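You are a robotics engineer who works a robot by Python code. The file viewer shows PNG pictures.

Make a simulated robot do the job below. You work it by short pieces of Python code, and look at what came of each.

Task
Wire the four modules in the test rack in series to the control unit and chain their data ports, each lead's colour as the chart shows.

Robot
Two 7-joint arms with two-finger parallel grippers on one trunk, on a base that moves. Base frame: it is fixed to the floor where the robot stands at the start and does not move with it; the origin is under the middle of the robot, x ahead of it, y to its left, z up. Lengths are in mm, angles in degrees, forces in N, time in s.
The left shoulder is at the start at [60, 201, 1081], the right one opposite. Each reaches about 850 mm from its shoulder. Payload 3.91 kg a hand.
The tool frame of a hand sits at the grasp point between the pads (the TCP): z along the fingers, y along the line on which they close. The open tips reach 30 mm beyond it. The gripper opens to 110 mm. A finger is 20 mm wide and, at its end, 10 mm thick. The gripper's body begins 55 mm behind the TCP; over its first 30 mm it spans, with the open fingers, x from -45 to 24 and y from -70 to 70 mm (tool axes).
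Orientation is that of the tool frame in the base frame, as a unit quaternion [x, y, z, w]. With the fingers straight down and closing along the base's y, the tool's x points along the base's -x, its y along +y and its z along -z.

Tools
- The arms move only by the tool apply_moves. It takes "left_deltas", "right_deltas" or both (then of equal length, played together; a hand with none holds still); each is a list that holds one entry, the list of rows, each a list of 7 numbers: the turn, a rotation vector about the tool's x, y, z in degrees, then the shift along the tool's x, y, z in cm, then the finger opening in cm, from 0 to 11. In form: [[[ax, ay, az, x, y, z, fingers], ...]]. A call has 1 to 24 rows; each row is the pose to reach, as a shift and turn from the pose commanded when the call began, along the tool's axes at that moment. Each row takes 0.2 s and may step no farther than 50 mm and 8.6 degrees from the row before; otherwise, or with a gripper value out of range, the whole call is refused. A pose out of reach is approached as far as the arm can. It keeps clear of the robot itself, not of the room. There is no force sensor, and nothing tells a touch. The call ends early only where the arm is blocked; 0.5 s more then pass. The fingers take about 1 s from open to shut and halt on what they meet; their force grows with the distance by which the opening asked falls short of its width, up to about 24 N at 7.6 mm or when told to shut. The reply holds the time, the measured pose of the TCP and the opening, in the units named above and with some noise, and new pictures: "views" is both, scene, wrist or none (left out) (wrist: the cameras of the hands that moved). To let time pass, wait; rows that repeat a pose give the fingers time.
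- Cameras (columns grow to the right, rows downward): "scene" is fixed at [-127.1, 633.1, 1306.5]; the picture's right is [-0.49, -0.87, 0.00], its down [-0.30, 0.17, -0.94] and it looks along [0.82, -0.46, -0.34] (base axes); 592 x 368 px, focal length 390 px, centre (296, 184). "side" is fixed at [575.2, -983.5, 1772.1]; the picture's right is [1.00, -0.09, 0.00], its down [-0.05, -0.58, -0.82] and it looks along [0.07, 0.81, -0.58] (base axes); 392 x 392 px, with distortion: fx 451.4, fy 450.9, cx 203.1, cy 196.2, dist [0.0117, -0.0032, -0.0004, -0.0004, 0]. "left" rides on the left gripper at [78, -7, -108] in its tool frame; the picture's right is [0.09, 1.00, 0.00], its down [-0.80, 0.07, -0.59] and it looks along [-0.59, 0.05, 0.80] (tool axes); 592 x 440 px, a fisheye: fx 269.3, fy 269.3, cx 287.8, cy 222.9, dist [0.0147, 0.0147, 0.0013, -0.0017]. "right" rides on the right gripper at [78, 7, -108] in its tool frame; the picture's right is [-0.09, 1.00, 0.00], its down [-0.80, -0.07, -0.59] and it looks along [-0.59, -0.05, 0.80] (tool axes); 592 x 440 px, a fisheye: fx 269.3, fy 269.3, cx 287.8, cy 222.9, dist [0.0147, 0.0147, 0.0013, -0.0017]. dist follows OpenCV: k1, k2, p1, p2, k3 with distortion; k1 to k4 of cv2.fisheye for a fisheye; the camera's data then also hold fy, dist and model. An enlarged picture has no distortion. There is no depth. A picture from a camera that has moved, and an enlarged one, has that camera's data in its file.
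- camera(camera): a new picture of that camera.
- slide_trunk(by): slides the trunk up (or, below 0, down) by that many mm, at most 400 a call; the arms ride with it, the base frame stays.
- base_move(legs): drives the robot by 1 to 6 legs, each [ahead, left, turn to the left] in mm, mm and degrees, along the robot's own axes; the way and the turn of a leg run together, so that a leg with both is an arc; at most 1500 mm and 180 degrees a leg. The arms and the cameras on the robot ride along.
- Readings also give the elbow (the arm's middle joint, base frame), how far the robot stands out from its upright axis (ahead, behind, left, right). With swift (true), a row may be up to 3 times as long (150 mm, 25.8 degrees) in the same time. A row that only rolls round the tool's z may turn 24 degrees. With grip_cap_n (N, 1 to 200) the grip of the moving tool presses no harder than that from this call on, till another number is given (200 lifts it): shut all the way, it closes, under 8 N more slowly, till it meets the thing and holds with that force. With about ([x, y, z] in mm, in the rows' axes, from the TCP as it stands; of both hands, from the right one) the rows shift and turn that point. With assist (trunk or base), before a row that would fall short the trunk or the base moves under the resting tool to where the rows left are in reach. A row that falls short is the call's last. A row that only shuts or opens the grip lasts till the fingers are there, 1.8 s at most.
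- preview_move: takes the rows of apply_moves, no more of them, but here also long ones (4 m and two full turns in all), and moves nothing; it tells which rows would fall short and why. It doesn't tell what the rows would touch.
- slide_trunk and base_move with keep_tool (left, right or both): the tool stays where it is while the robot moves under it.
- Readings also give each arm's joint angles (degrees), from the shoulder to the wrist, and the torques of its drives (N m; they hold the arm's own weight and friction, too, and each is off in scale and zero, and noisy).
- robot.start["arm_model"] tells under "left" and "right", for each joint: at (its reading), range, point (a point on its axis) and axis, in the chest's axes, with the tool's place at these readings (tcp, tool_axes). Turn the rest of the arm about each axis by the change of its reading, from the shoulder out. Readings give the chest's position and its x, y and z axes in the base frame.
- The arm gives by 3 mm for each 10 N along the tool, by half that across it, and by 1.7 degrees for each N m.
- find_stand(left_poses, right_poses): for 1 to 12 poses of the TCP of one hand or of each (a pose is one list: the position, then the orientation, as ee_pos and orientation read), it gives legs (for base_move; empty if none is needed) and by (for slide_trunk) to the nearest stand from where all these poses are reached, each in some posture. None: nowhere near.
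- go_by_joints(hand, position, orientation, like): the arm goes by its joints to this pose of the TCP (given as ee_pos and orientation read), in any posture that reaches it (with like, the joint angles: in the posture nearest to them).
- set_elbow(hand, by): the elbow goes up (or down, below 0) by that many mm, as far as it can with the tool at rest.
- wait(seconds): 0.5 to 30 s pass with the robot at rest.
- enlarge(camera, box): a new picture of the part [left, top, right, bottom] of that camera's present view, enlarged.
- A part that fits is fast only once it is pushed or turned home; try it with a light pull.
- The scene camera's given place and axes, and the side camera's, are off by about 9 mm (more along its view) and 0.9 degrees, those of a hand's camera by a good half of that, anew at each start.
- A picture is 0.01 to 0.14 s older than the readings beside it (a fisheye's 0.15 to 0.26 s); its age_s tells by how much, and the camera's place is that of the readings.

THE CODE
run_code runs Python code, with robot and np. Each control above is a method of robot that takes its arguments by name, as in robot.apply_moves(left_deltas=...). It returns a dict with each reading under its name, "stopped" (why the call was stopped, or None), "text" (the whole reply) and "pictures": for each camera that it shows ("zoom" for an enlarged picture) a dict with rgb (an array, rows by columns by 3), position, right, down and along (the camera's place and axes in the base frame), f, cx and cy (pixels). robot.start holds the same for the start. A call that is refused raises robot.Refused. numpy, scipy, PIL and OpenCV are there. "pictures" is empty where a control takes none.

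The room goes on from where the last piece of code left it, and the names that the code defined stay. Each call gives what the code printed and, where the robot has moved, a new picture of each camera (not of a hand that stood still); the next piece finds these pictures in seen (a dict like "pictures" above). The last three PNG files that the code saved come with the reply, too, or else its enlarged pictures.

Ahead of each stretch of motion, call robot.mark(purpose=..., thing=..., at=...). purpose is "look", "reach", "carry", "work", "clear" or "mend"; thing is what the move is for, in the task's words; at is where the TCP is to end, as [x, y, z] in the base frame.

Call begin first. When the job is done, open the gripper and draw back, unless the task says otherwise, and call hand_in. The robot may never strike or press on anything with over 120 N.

Request:
begin()

```text
The code runs in /workdir/runs/start0.
t: 0.0
left_ee_pos: [287.7, 421.5, 1228.1]
left_orientation: [0.001, 1.0, -0.001, 0.0]
left_width: 110.0
left_joint angles: [13.6, -10.4, -5.4, 86.5, -20.0, 96.7, -22.6]
left_joint torques: [-1.68, -4.57, 2.81, -6.0, -0.02, 0.01, -0.04]
left_elbow: [2.7, 302.6, 1396.7]
right_ee_pos: [306.2, 40.1, 1263.1]
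right_orientation: [0.0, 1.0, 0.0, 0.0]
right_width: 109.8
right_joint angles: [-67.1, 22.0, -16.7, 74.6, -6.5, 99.8, 50.4]
right_joint torques: [-2.62, -9.52, 0.84, -7.6, 0.02, 0.02, 0.0]
right_elbow: [111.3, -199.6, 1418.1]
trunk travel left (down, up): [-525.0, 65.0]
robot x, y, heading: [-1.7, 2.0, -0.1]
stands out: [359.0, 287.0, 492.0, 292.0]
chest position: [1.0, 0.2, 1080.5]
chest axes: [[1.0, 0.0, -0.0008], [0.0, 1.0, -0.0009], [0.0008, 0.0009, 1.0]]
at 0 s; pictures: scene, right, left, side
```

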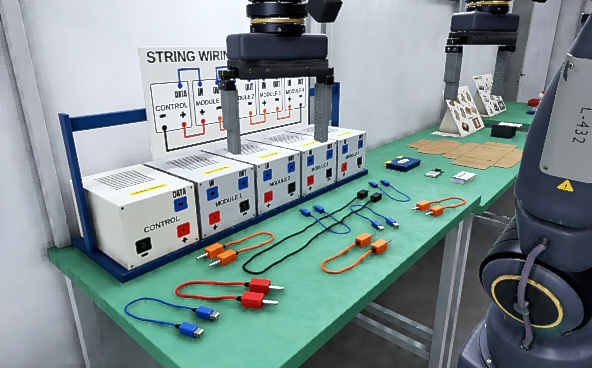

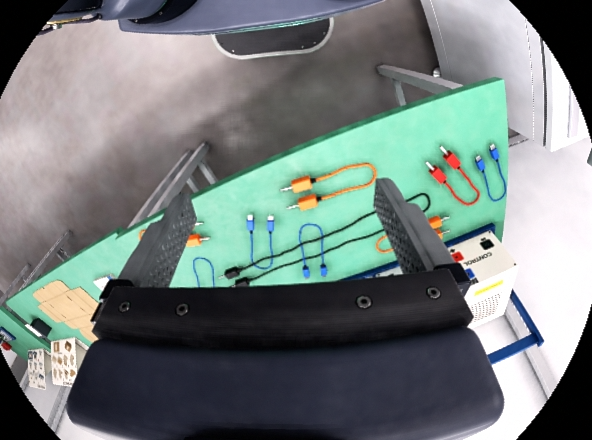

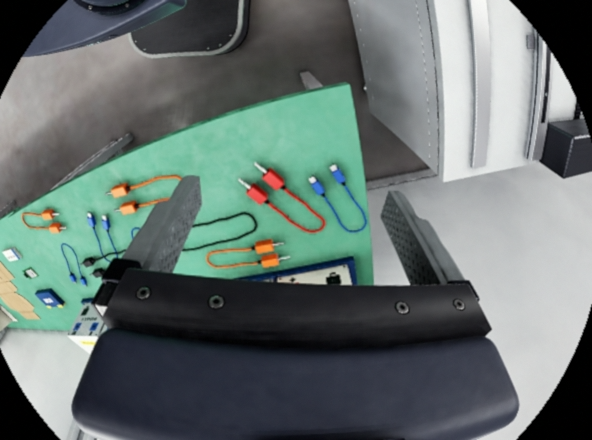

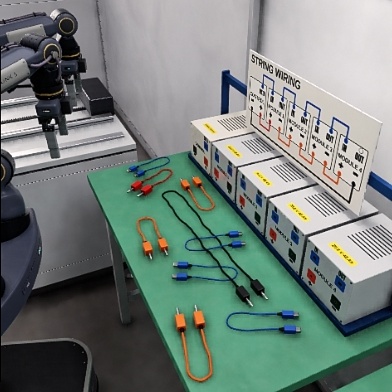

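```python
import json
print(robot.start.keys())
print(robot.start['arm_model'])
for k,v in robot.start['pictures'].items():
    print(k,{a:(b if a!='rgb' else b.shape) for a,b in v.items()})
r=robot.enlarge(camera='side',box=[235,45,392,225])
r=robot.enlarge(camera='scene',box=[130,35,320,170])
r=robot.enlarge(camera='scene',box=[70,130,380,290])
```

```text
dict_keys(['stopped', 'text', 't', 'left_ee_pos', 'left_orientation', 'left_width', 'left_joint angles', 'left_joint torques', 'left_elbow', 'right_ee_pos', 'right_orientation', 'right_width', 'right_joint angles', 'right_joint torques', 'right_elbow', 'trunk travel left (down, up)', 'robot x, y, heading', 'stands out', 'chest position', 'chest axes', 'pictures', 'arm_model'])
{'left': {'at': [13.57, -10.44, -5.4, 86.48, -20.05, 96.71, -22.57], 'range': [[-129.0, 129.0], [-84.0, 118.0], [-147.0, 147.0], [2.0, 152.0], [-164.0, 164.0], [-115.0, 115.0], [-172.0, 172.0]], 'point': [[59.2, 145.4, -150.8], [59.1, 200.4, 0.5], [41.2, 230.5, 95.6], [-0.7, 300.6, 317.7], [90.8, 338.6, 329.5], [285.4, 419.5, 354.5], [285.5, 419.5, 284.5]], 'axis': [[-0.0008, 0.342, 0.9397], [-0.2344, 0.9134, -0.3327], [0.177, -0.2964, -0.9385], [-0.3232, 0.8832, -0.3399], [-0.917, -0.381, -0.118], [-0.3838, 0.9234, 0.0005], [-0.0008, -0.0009, 1.0]], 'slides': [False, False, False, False, False, False, False], 'tcp': [285.6, 419.7, 149.5], 'tool_axes': [[-1.0, 0.0, -0.0008], [0.0, 1.0, 0.0009], [0.0008, 0.0009, -1.0]]}, 'right': {'at': [-67.1, 21.99, -16.72, 74.62, -6.48, 99.82, 50.41], 'range': [[-129.0, 129.0], [-84.0, 118.0], [-147.0, 147.0], [2.0, 152.0], [-164.0, 164.0], [-115.0, 115.0], [-172.0, 172.0]], 'point': [[59.2, -147.1, -151.0], [59.1, -202.4, 0.1], [73.8, -201.9, 100.4], [108.1, -200.7, 334.5], [170.7, -124.8, 351.7], [303.8, 36.3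, 388.3], [303.9, 36.4, 318.3]], 'axis': [[0.0008, 0.3438, -0.9391], [-0.9213, 0.3655, 0.133], [0.1449, 0.0051, 0.9894], [-0.7785, 0.6177, 0.1108], [0.6272, 0.7596, 0.1723], [-0.7711, 0.6368, -0.0003], [0.0013, 0.0011, -1.0]], 'slides': [False, False, False, False, False, False, False], 'tcp': [304.0, 36.5, 183.3], 'tool_axes': [[-1.0, -0.0006, -0.0013], [-0.0006, 1.0, 0.0011], [0.0013, 0.0011, -1.0]]}}
scene {'position': array([-127.1,  633.1, 1306.5]), 'right': array([-0.4926, -0.8702,  0.    ]), 'down': array([-0.2985,  0.169 , -0.9393]), 'along': array([ 0.8174, -0.4627, -0.3431]), 'f': 390.3, 'cx': 296.0, 'cy': 184.0, 'age_s': 0.091, 'rgb': (368, 592, 3)}
right {'position': array([ 229.3,   45.2, 1371.6]), 'right': array([ 8.770e-02,  9.962e-01, -5.000e-04]), 'down': array([ 0.8011, -0.0702,  0.5942]), 'along': array([ 0.5919, -0.0526, -0.8043]), 'f': 269.3, 'cx': 287.8, 'cy': 222.9, 'fy': 269.3, 'dist': array([ 0.0147,  0.0147,  0.0013, -0.0017]), 'model': 'fisheye', 'age_s': 0.25, 'rgb': (440, 592, 3)}
left {'position': array([ 209.2,  415.5, 1337.4]), 'right': array([-8.860e-02,  9.961e-01,  7.000e-04]), 'down': array([0.8006, 0.0707, 0.5951]), 'along': array([ 0.5926,  0.0532, -0.8037]), 'f': 269.3, 'cx': 287.8, 'cy': 222.9, 'fy': 269.3, 'dist': array([ 0.0147,  0.0147,  0.0013, -0.0017]), 'model': 'fisheye', 'age_s': 0.221, 'rgb': (440, 592, 3)}
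side {'position': array([ 575.2, -983.5, 1772.1]), 'right': array([ 0.996 , -0.0891,  0.    ]), 'down': array([-0.0516, -0.5764, -0.8155]), 'along': array([ 0.0726,  0.8123, -0.5787]), 'f': 451.4, 'cx': 203.1, 'cy': 196.2, 'fy': 450.9, 'dist': array([ 0.0117, -0.0032, -0.0004, -0.0004,  0.    ]), 'model': 'radial', 'age_s': 0.081, 'rgb': (392, 392, 3)}
at 0 s; pictures: 002_zoom.png, 003_zoom.png, 004_zoom.png
```

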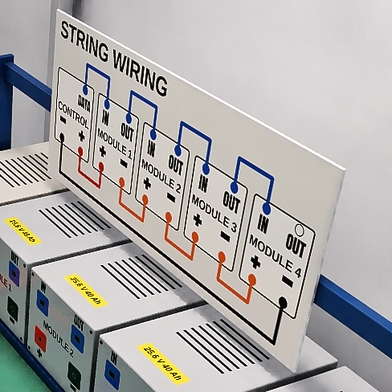

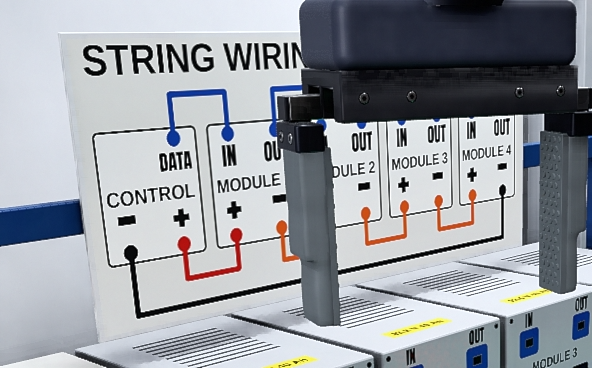

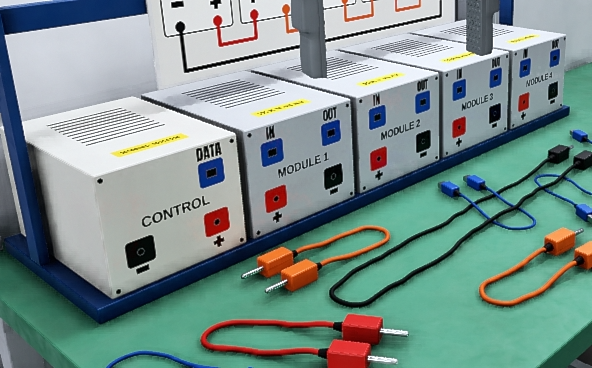

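```python
r=robot.enlarge(camera='scene',box=[110,175,210,265])
r=robot.enlarge(camera='scene',box=[190,155,290,235])
r=robot.enlarge(camera='scene',box=[280,125,380,205])
```

```text
at 0 s; pictures: 005_zoom.png, 006_zoom.png, 007_zoom.png
```

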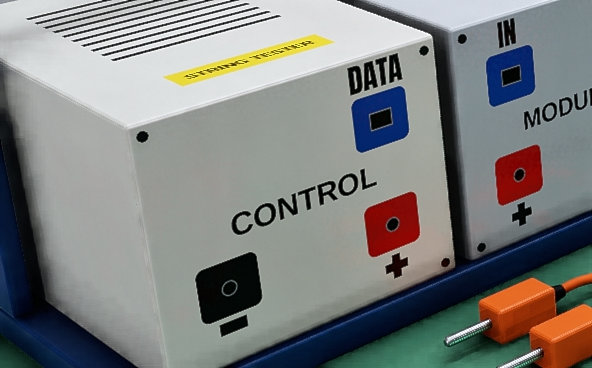

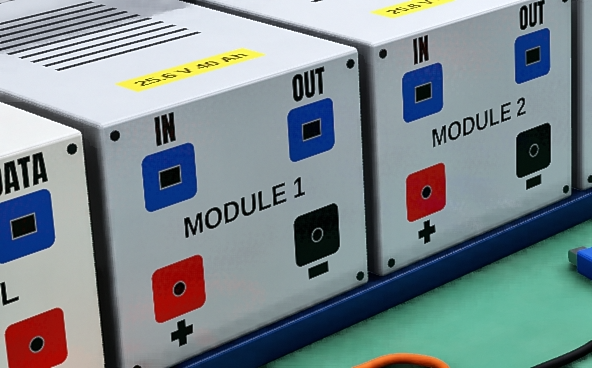

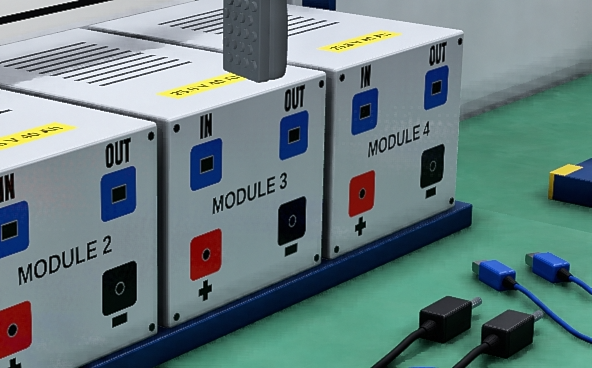

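```python
r=robot.enlarge(camera='scene',box=[165,280,290,350])
r=robot.enlarge(camera='scene',box=[290,170,450,270])
r=robot.enlarge(camera='side',box=[160,240,320,392])
```

```text
at 0 s; pictures: 008_zoom.png, 009_zoom.png, 010_zoom.png
```

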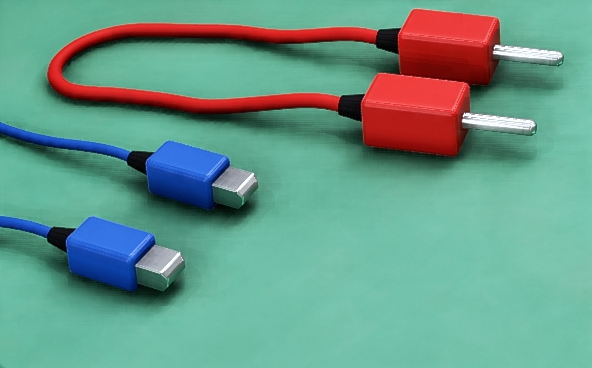

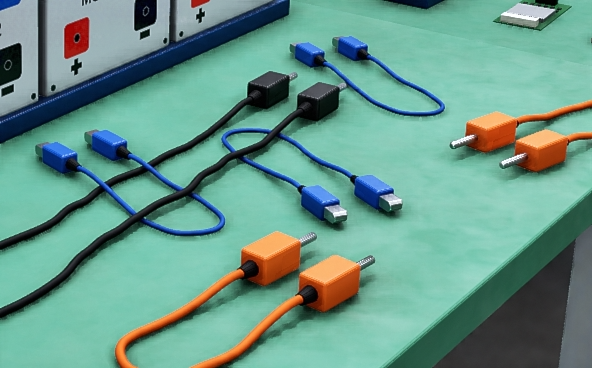

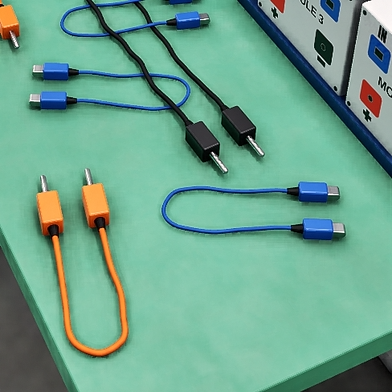

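```python
import numpy as np, cv2, pickle
from PIL import Image, ImageDraw
from scipy.spatial.transform import Rotation as Rot
from scipy.optimize import least_squares
np.set_printoptions(precision=2,suppress=True,linewidth=160)
S0=robot.start['pictures']
def camR(c):
    R=np.array([c['right'],c['down'],c['along']],float).T
    u,s,vt=np.linalg.svd(R); return u@vt
def ray(c,u,v):
    f=c['f'];fy=c.get('fy',f)
    m=c.get('model')
    if m=='fisheye':
        K=np.array([[f,0,c['cx']],[0,fy,c['cy']],[0,0,1]])
        x=(u-c['cx'])/f;y=(v-c['cy'])/fy
        td=np.hypot(x,y);th=td;k=c['dist']
        for i in range(20):
            th=td/(1+k[0]*th**2+k[1]*th**4+k[2]*th**6+k[3]*th**8)
        d=np.array([np.sin(th)*x/max(td,1e-9),np.sin(th)*y/max(td,1e-9),np.cos(th)])
    elif m=='radial':
        K=np.array([[f,0,c['cx']],[0,fy,c['cy']],[0,0,1]])
        p=cv2.undistortPoints(np.array([[[u,v]]],float),K,np.array(c['dist'],float))[0,0]
        d=np.array([p[0],p[1],1])
    else:
        d=np.array([(u-c['cx'])/f,(v-c['cy'])/fy,1])
    d=camR(c)@d
    return np.array(c['position'],float),d/np.linalg.norm(d)
def proj(c,P):
    P=np.atleast_2d(np.array(P,float))
    q=(P-np.array(c['position']))@camR(c)
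    f=c['f'];fy=c.get('fy',f);m=c.get('model')
    if m=='fisheye':
        r=np.hypot(q[:,0],q[:,1]);th=np.arctan2(r,q[:,2]);k=c['dist']
        td=th*(1+k[0]*th**2+k[1]*th**4+k[2]*th**6+k[3]*th**8)
        x=td*q[:,0]/np.maximum(r,1e-9);y=td*q[:,1]/np.maximum(r,1e-9)
    else:
        x=q[:,0]/q[:,2];y=q[:,1]/q[:,2]
        if m=='radial':
            k=c['dist'];r2=x*x+y*y;g=1+k[0]*r2+k[1]*r2*r2+k[4]*r2**3
            x,y=x*g+2*k[2]*x*y+k[3]*(r2+2*x*x),y*g+k[2]*(r2+2*y*y)+2*k[3]*x*y
    return np.stack([c['cx']+f*x,c['cy']+fy*y],1)
def tri(rays):
    A=np.zeros((3,3));b=np.zeros(3)
    for o,d in rays:
        M=np.eye(3)-np.outer(d,d);A+=M;b+=M@o
    P=np.linalg.solve(A,b)
    return P,[float(np.linalg.norm(np.cross(P-o,d))) for o,d in rays]
def onz(c,u,v,z):
    o,d=ray(c,u,v);return o+d*(z-o[2])/d[2]
def save(c,name): Image.fromarray(c['rgb']).save(name)
def zoom(cam,box):
    r=robot.enlarge(camera=cam,box=box);return r['pictures']['zoom']
z1=zoom('left',[195,150,375,290]);print({a:b for a,b in z1.items() if a!='rgb'},z1['rgb'].shape)
z2=zoom('right',[175,150,395,295]);print({a:b for a,b in z2.items() if a!='rgb'})
z3=zoom('right',[370,130,540,300])
```

```text
{'position': array([ 209.2,  415.5, 1337.4]), 'right': array([-0.09,  1.  ,  0.  ]), 'down': array([0.8 , 0.07, 0.6 ]), 'along': array([ 0.59,  0.05, -0.8 ]), 'f': 833.8, 'cx': 305.7, 'cy': 305.9, 'age_s': 0.221} (592, 592, 3)
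{'position': array([ 229.3,   45.2, 1371.6]), 'right': array([ 0.09,  1.  , -0.  ]), 'down': array([ 0.8 , -0.07,  0.59]), 'along': array([ 0.59, -0.05, -0.8 ]), 'f': 669.0, 'cx': 304.3, 'cy': 297.0, 'age_s': 0.25}
at 0 s; pictures: 011_zoom.png, 012_zoom.png, 013_zoom.png
```

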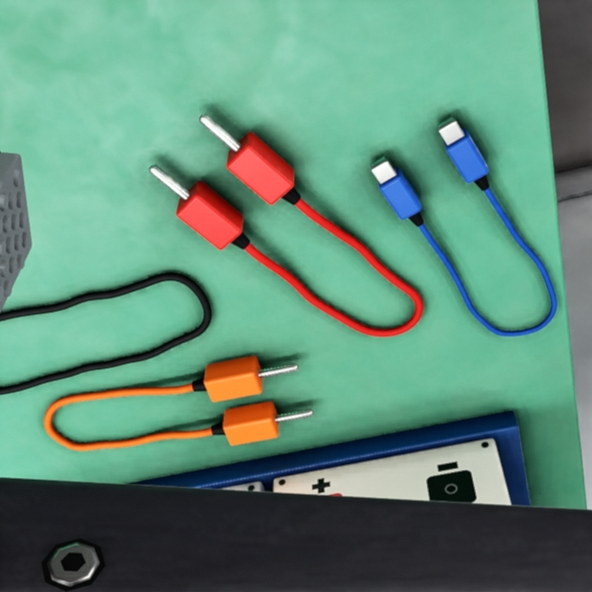

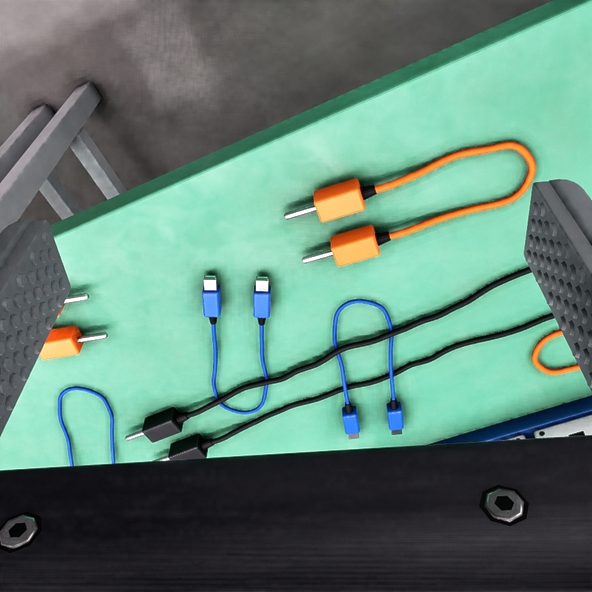

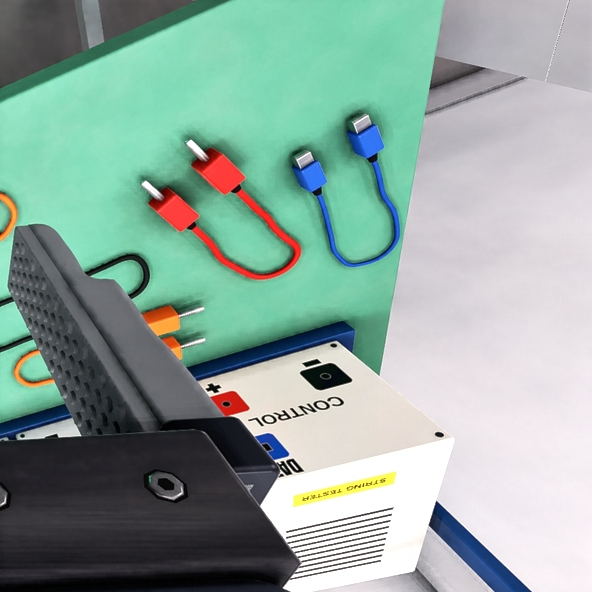

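```python
def zpix(box,size,u,v): # zoom pixel -> original (approx)
    s=(box[2]-box[0])/size[0]; return box[0]+u*s, box[1]+v*s
sc=S0['scene'];sd=S0['side']
z8=zoom('scene',[165,280,290,350]);z5=zoom('scene',[110,175,210,265]);z10=zoom('side',[160,240,320,392]);z9=zoom('scene',[290,170,450,270])
print({a:b for a,b in z8.items() if a!='rgb'})
print(tri([ray(z1,202,118),ray(z3,188,141),ray(z8,535,128)]))
print(tri([ray(z1,152,168),ray(z3,144,183),ray(z8,562,59)]))
print(tri([ray(z1,451,489),ray(z3,325,376),ray(z5,229,288)]))
print(tri([ray(z3,227,404),ray(z5,392,224)]))
print(tri([ray(z2,286,216),ray(z9,375,260)]))
print(tri([ray(z2,127,439),ray(z10,226,172),ray(z9,346,85)]))
```

```text
{'position': array([-127.1,  633.1, 1306.5]), 'right': array([-0.49, -0.87,  0.  ]), 'down': array([-0.3 ,  0.17, -0.94]), 'along': array([ 0.82, -0.46, -0.34]), 'f': 1848.5, 'cx': 620.4, 'cy': -436.4, 'age_s': 0.091}
(array([428.59, 366.66, 847.46]), [3.9765307037844884, 5.650597231687293, 8.902526297672441])
(array([466.48, 335.14, 846.98]), [3.5728873165760553, 6.900008023645102, 9.844660270290335])
(array([688.06, 561.35, 903.7 ]), [9.92942948905077, 6.975902331720478, 14.72050764384368])
(array([719.73, 462.  , 902.8 ]), [10.994206187353726, 10.994206187353711])
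(array([520.47,  -1.78, 839.28]), [8.040454029037205, 8.040454029037186])
(array([ 776.15, -203.  ,  851.22]), [13.682468256179046, 3.2695864656114915, 14.01933506647201])
at 0 s; pictures: 015_zoom.png, 016_zoom.png, 017_zoom.png
```

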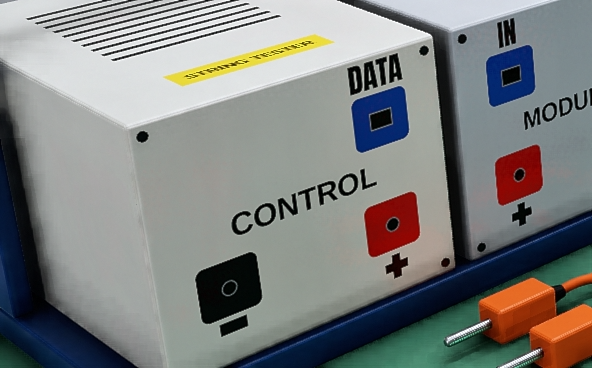

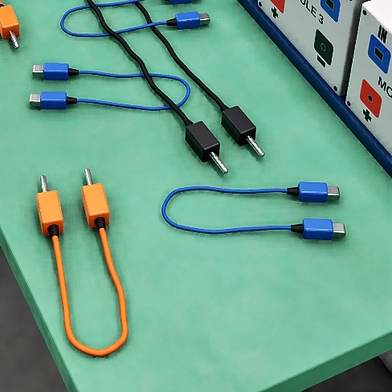

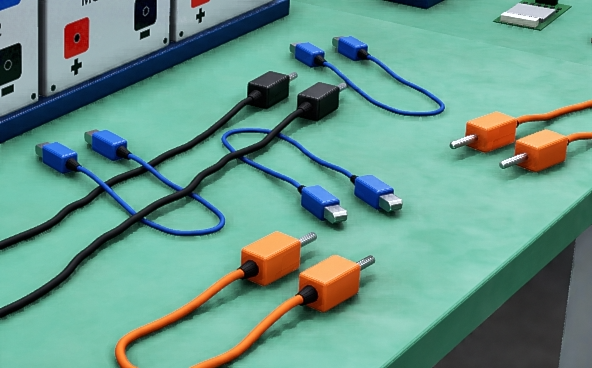

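```python
import time
def mosaic(cam,box,tile,scale=None):
    xs=np.arange(box[0],box[2],tile[0]*0.9);ys=np.arange(box[1],box[3],tile[1]*0.9)
    W,H={'scene':(592,368),'side':(392,392),'left':(592,440),'right':(592,440)}[cam]
    zs=[]
    for y in ys:
        for x in xs:
            x0=int(min(x,W-tile[0]));y0=int(min(y,H-tile[1]))
            zs.append(zoom(cam,[x0,y0,x0+tile[0],y0+tile[1]]))
    f=scale or np.median([z['f'] for z in zs])
    ex=np.array([[(-z['cx'])/z['f'],(-z['cy'])/z['f'],(z['rgb'].shape[1]-z['cx'])/z['f'],(z['rgb'].shape[0]-z['cy'])/z['f']] for z in zs])
    x0,y0=ex[:,0].min(),ex[:,1].min();x1,y1=ex[:,2].max(),ex[:,3].max()
    w,h=int((x1-x0)*f),int((y1-y0)*f)
    out=np.zeros((h,w,3),np.uint8)
    c=dict(zs[0]);c.update(f=f,cx=-x0*f,cy=-y0*f)
    for z in zs:
        s=f/z['f']
        M=np.array([[s,0,c['cx']-s*z['cx']],[0,s,c['cy']-s*z['cy']]])
        im=cv2.warpAffine(z['rgb'],M,(w,h),flags=cv2.INTER_LINEAR)
        m=cv2.warpAffine(np.ones(z['rgb'].shape[:2],np.float32),M,(w,h))>0.999
        out[m]=im[m]
    c['rgb']=out;return c
def crop(c,box,s=1):
    d=dict(c);x0,y0,x1,y1=[int(b) for b in box]
    M=np.array([[s,0,-s*x0],[0,s,-s*y0]],float)
    d['rgb']=cv2.warpAffine(c['rgb'],M,(int((x1-x0)*s),int((y1-y0)*s)),flags=cv2.INTER_CUBIC)
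    d['f']=c['f']*s;d['cx']=(c['cx']-x0)*s;d['cy']=(c['cy']-y0)*s
    if 'fy' in c:d['fy']=c['fy']*s
    return d
t=time.time()
MS=mosaic('scene',[75,125,470,340],(98,61));print(MS['rgb'].shape,time.time()-t)
MD=mosaic('side',[110,105,392,392],(65,65));print(MD['rgb'].shape,time.time()-t)
save(MS,'MS.png');save(MD,'MD.png')
print(robot.wait.__doc__)
```

```text
(1357, 2715, 3) 11.857264280319214
(1731, 1700, 3) 27.032201528549194
None
at 0 s; pictures: MD.png
```

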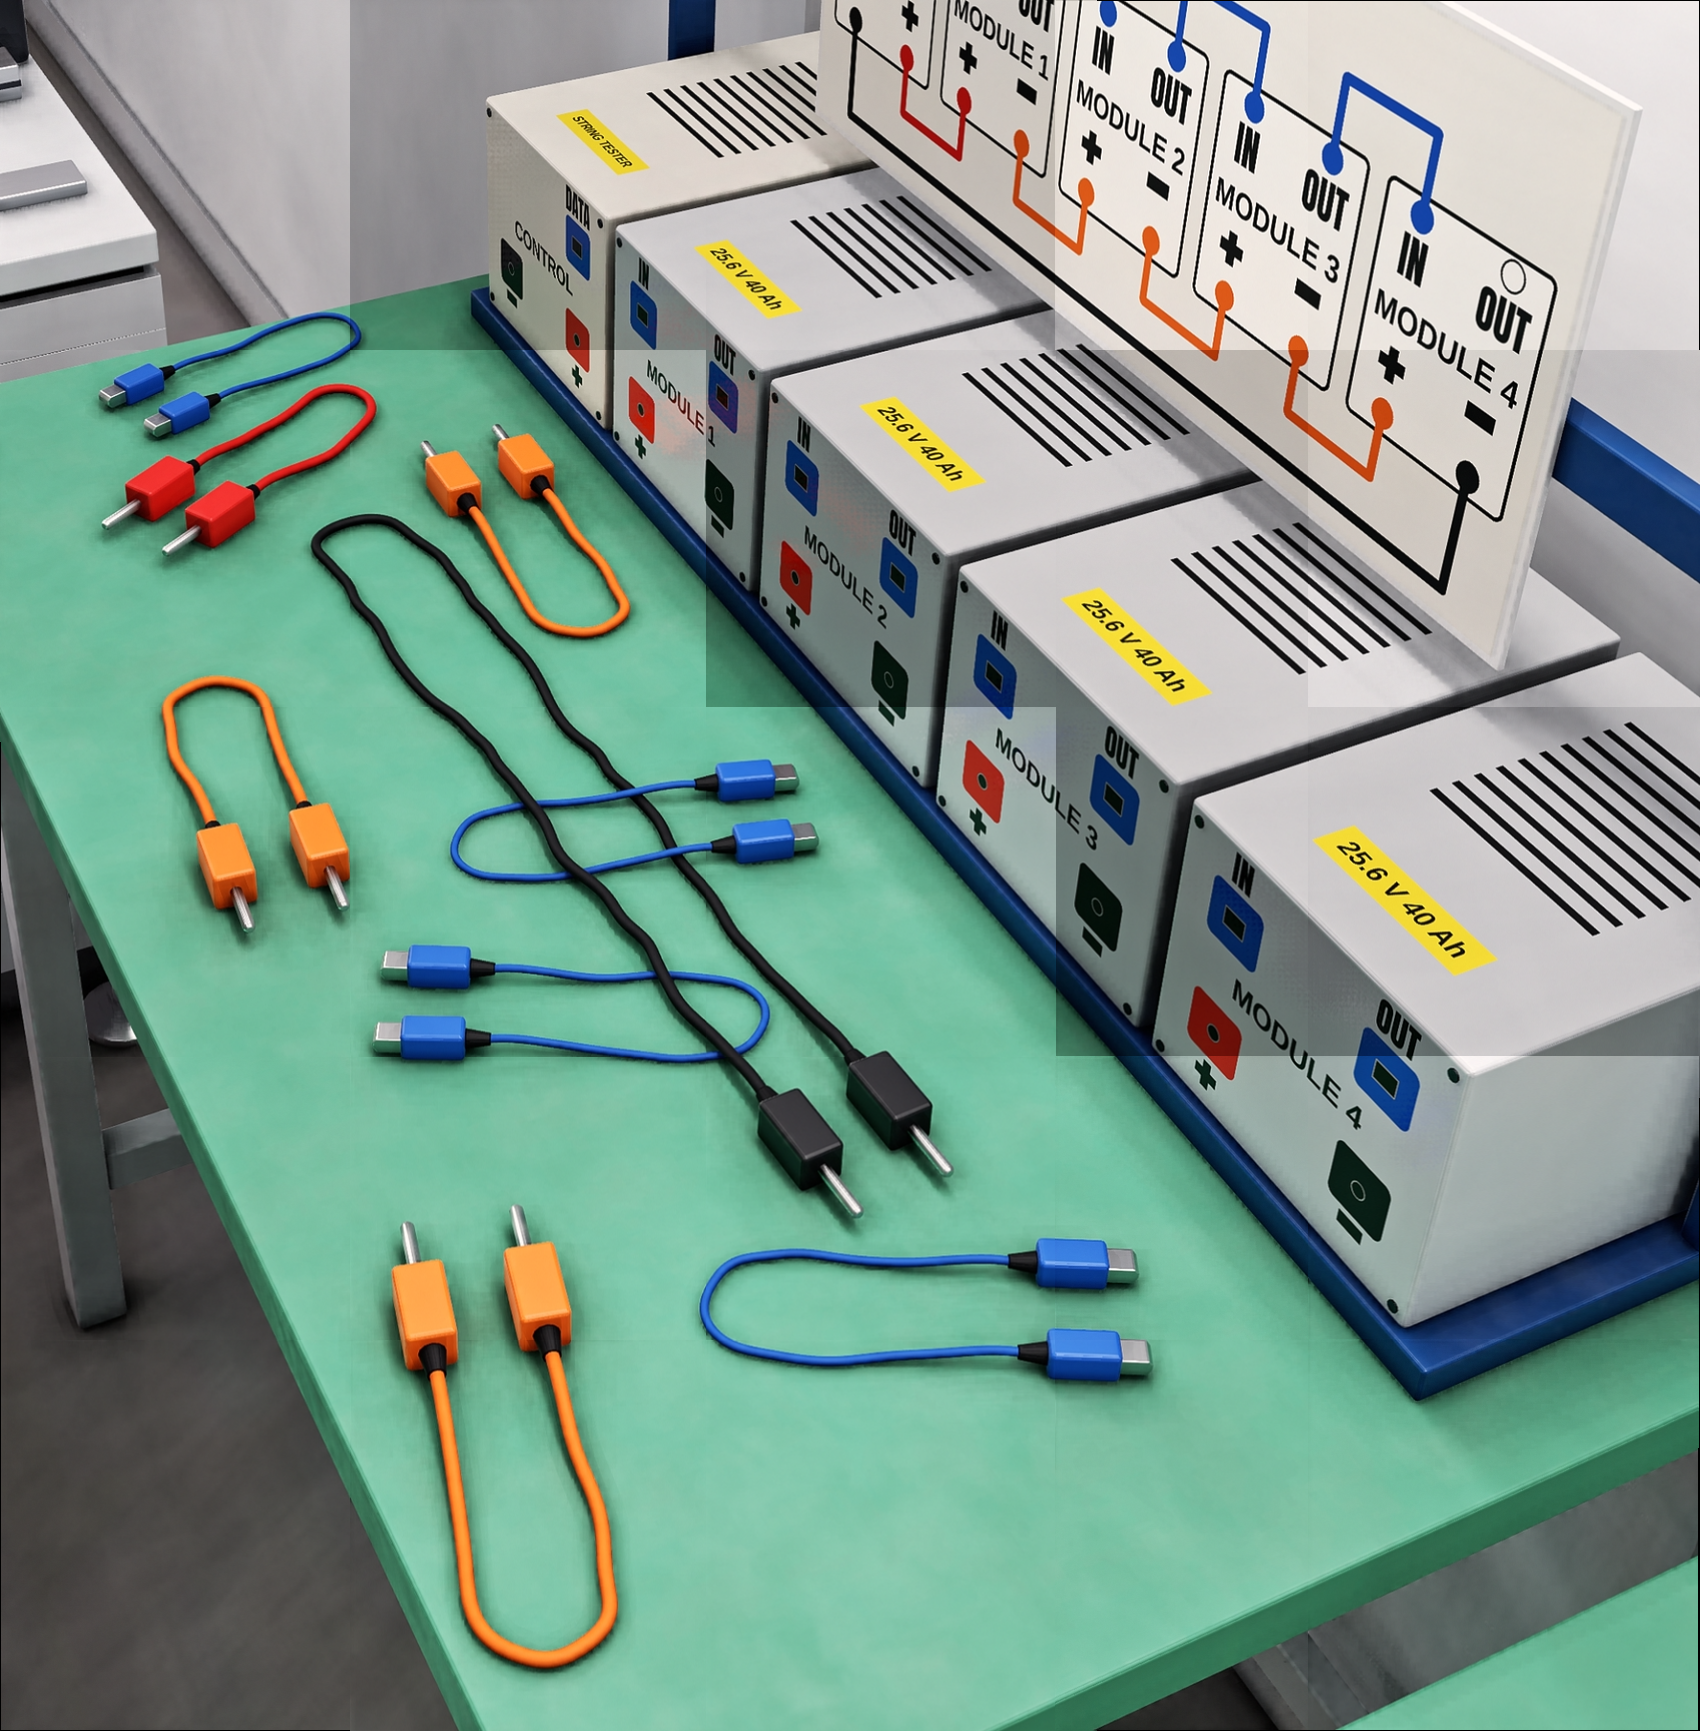

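```python
MS1=crop(MS,[0,0,1500,1357]);MS2=crop(MS,[1200,0,2715,1100])
save(MS1,'MS1.png');save(MS2,'MS2.png')
```

```text
at 0 s; pictures: MS1.png, MS2.png
```

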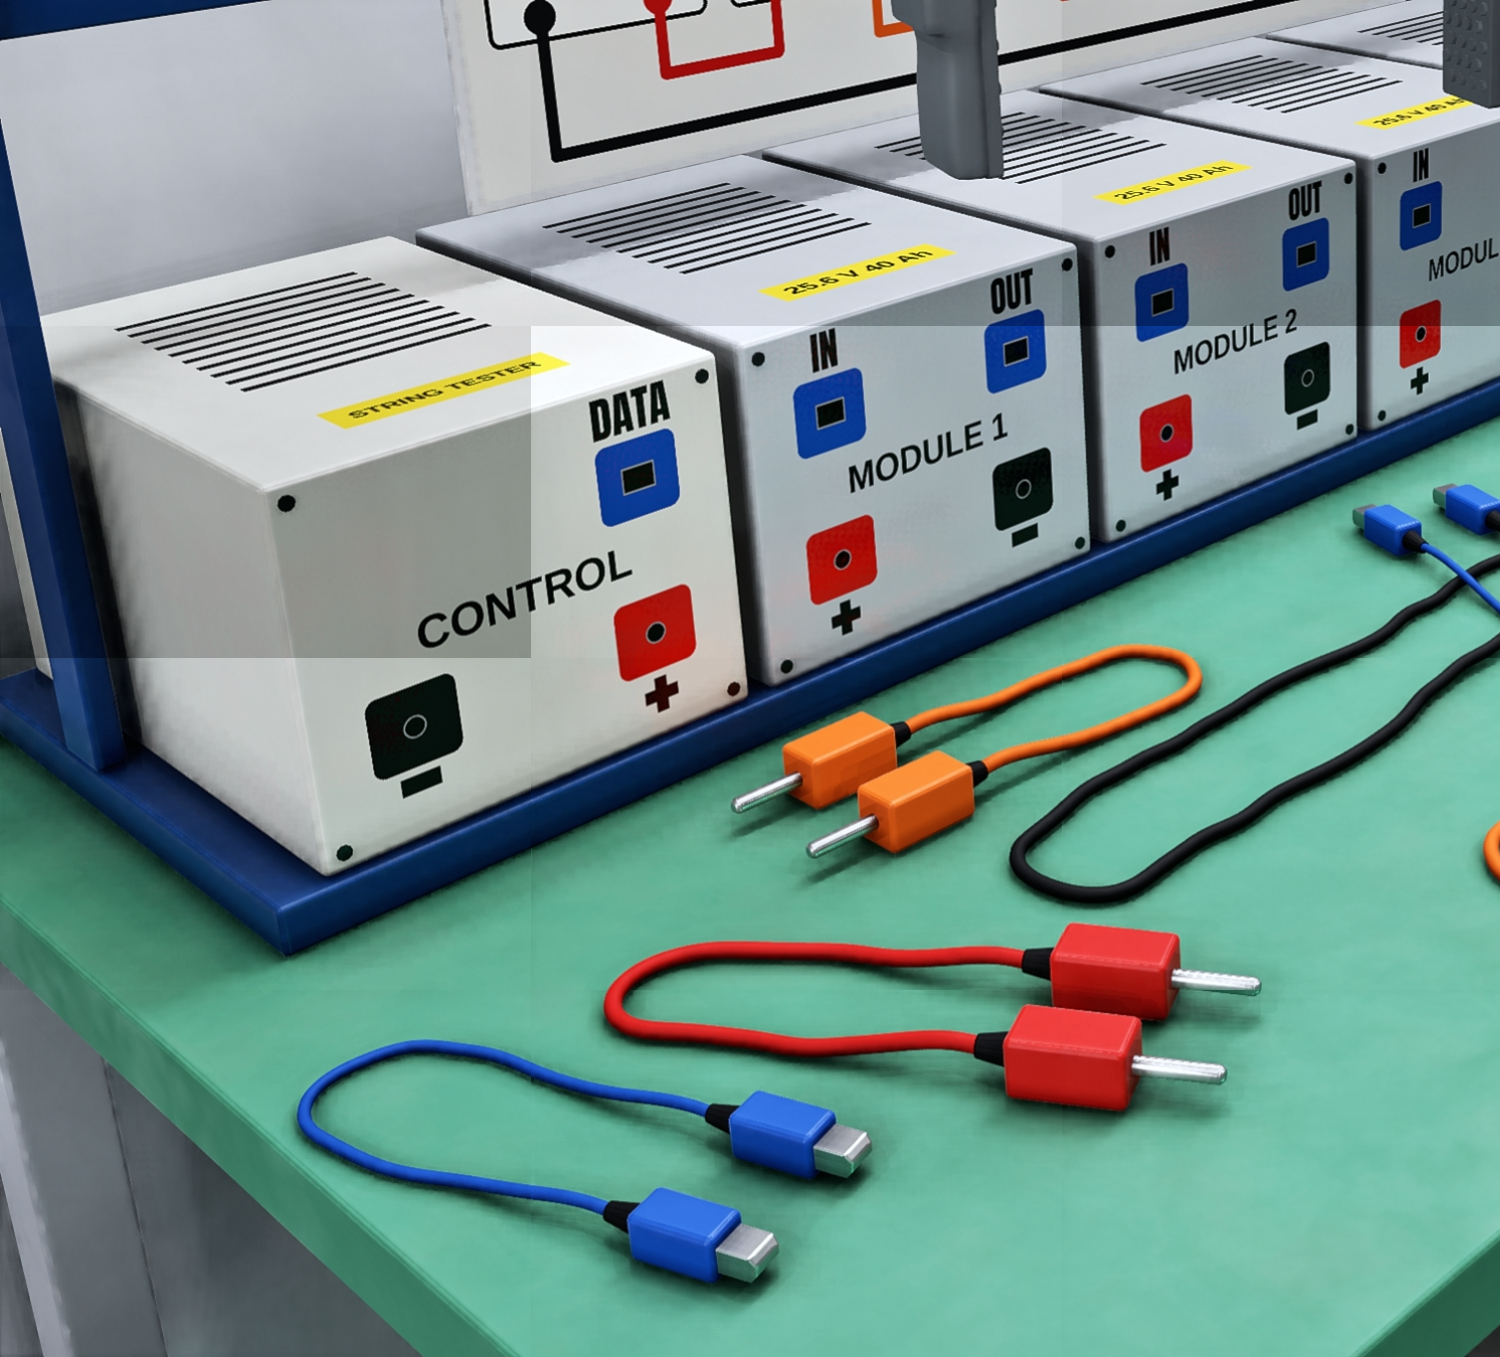

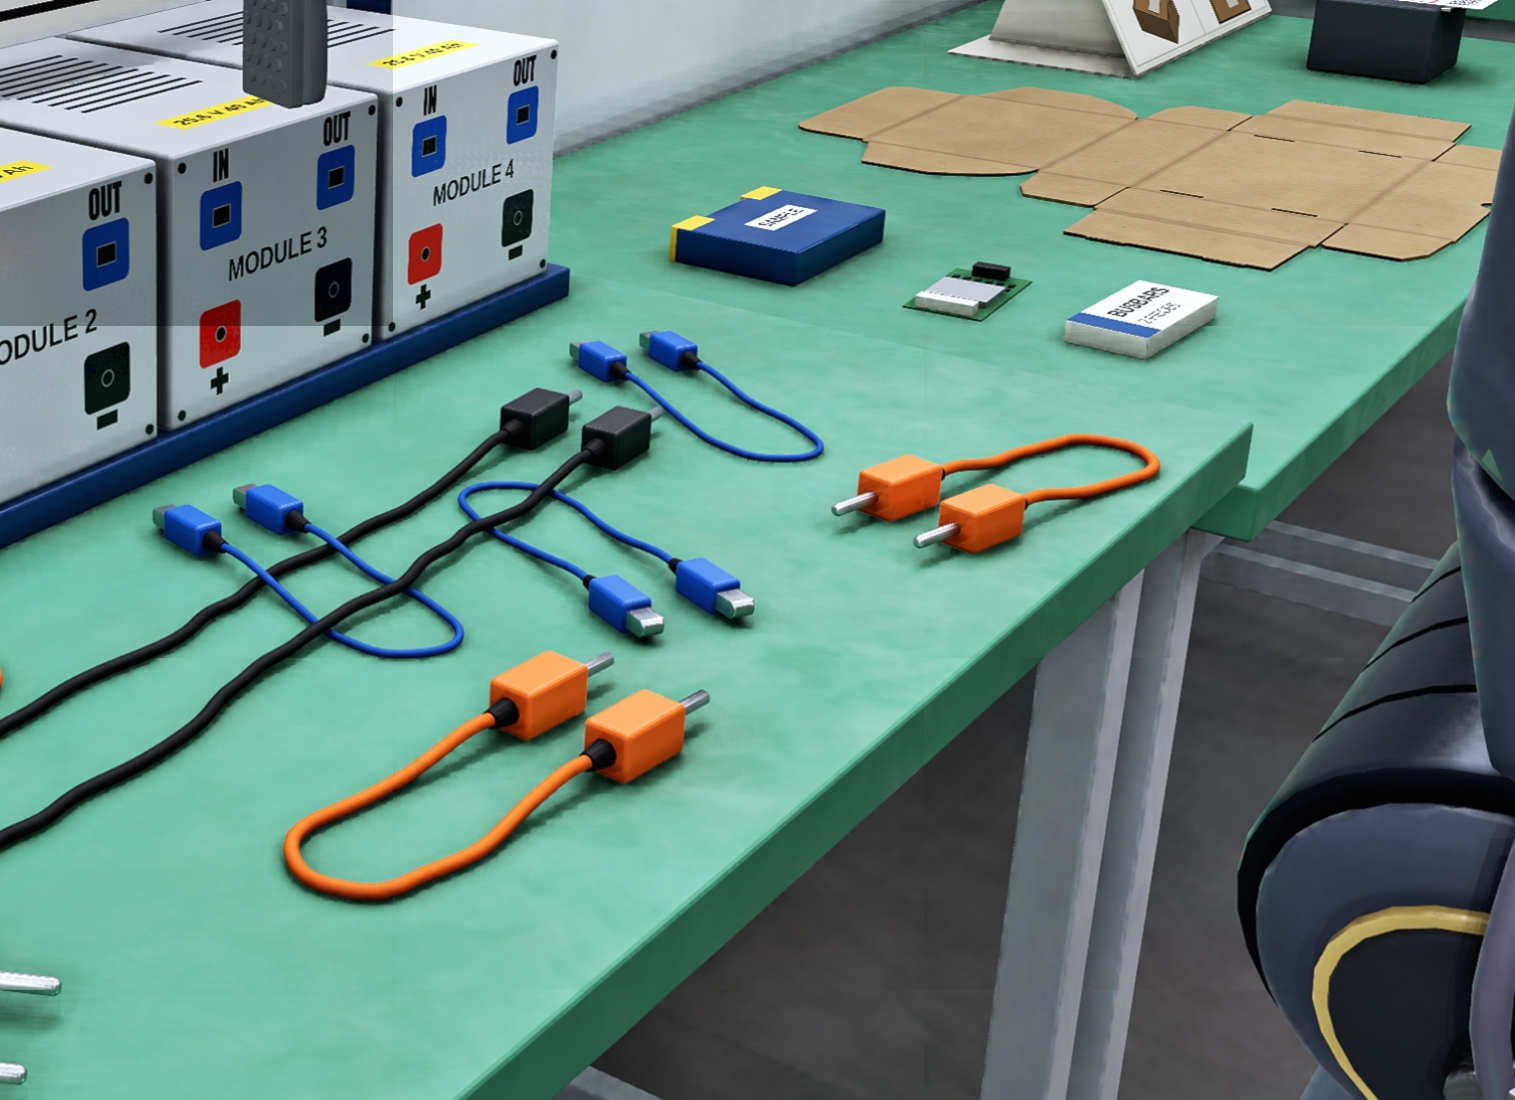

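```python
ML=mosaic('left',[195,150,375,290],(98,73),scale=1600);print(ML['rgb'].shape)
ML2=mosaic('left',[15,160,180,330],(98,73),scale=800);print(ML2['rgb'].shape)
MR=mosaic('right',[175,150,395,290],(98,73),scale=1600);print(MR['rgb'].shape)
MR2=mosaic('right',[410,135,520,290],(98,73),scale=1100);print(MR2['rgb'].shape)
save(ML,'ML.png');save(MR,'MR.png');save(MR2,'MR2.png')
```

```text
(1764, 2003, 3)
(1308, 1125, 3)
(1672, 1955, 3)
(4717, 2284, 3)
at 0 s; pictures: MR.png
```

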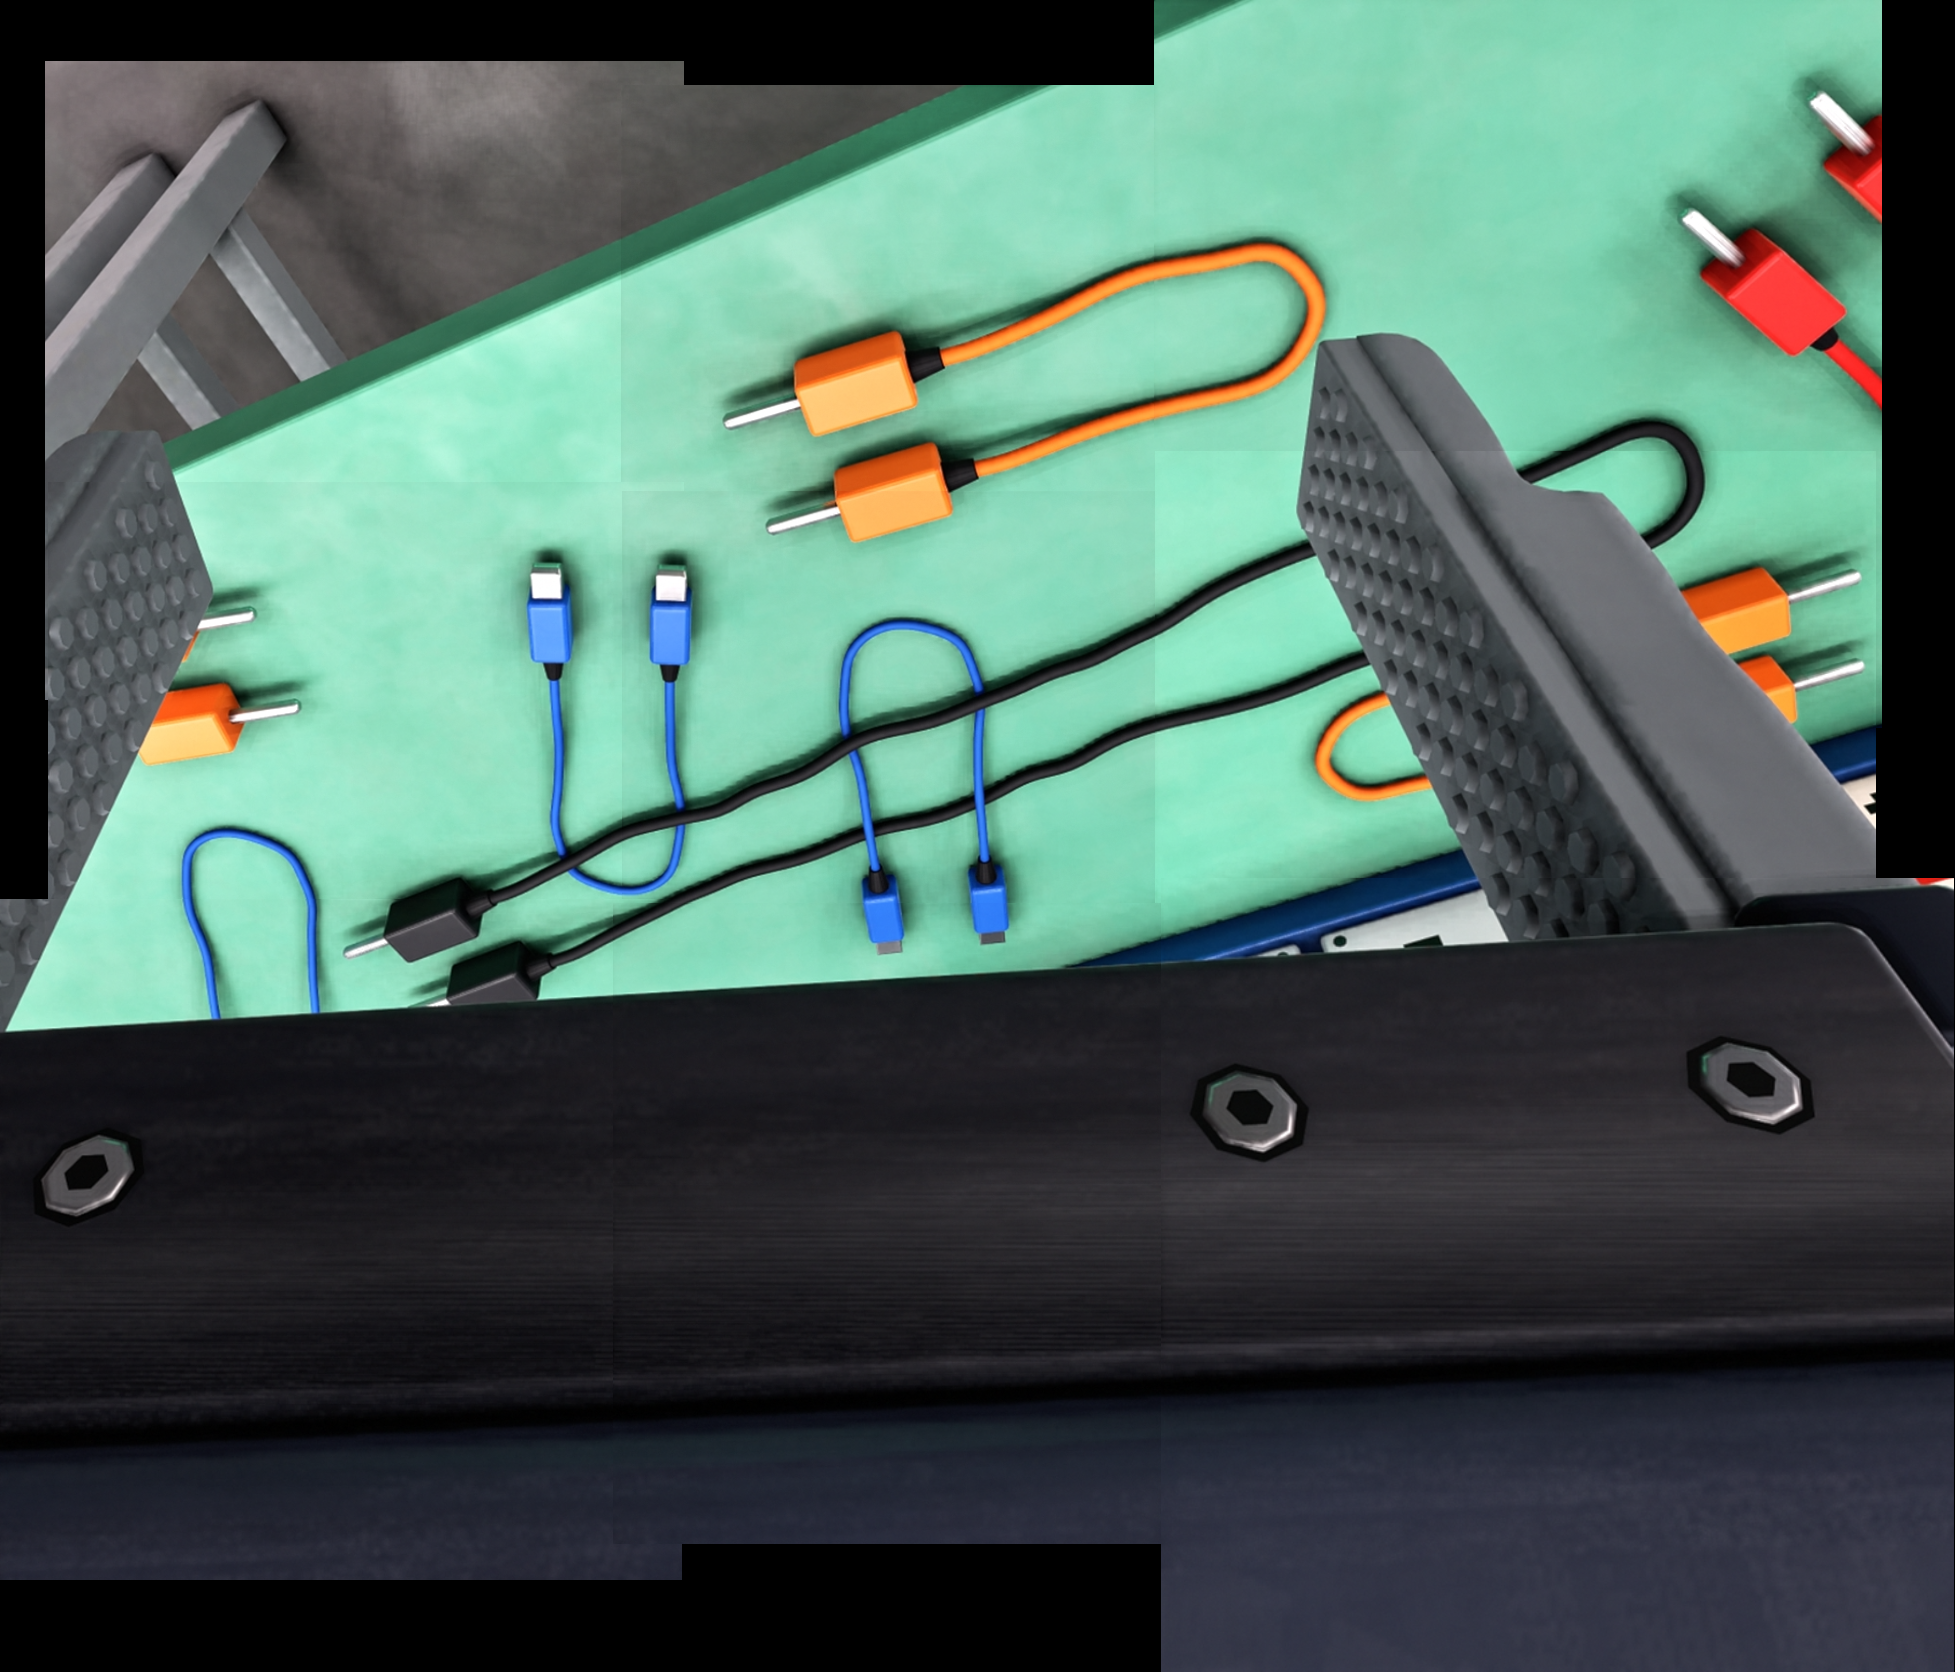

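```python
def show(c,P,half,s=1,name=None):
    uv=proj(c,P)[0];return crop(c,[uv[0]-half[0],uv[1]-half[1],uv[0]+half[0],uv[1]+half[1]],s)
MLc=crop(ML,[50,250,1300,1100]);save(MLc,'a.png')
MR2c=show(MR2,[600,480,870],(420,380));save(MR2c,'b.png')
ML2c=show(ML2,[620,-100,840],(420,330));save(ML2c,'c.png')
```

```text
at 0 s; pictures: a.png, b.png, c.png
```

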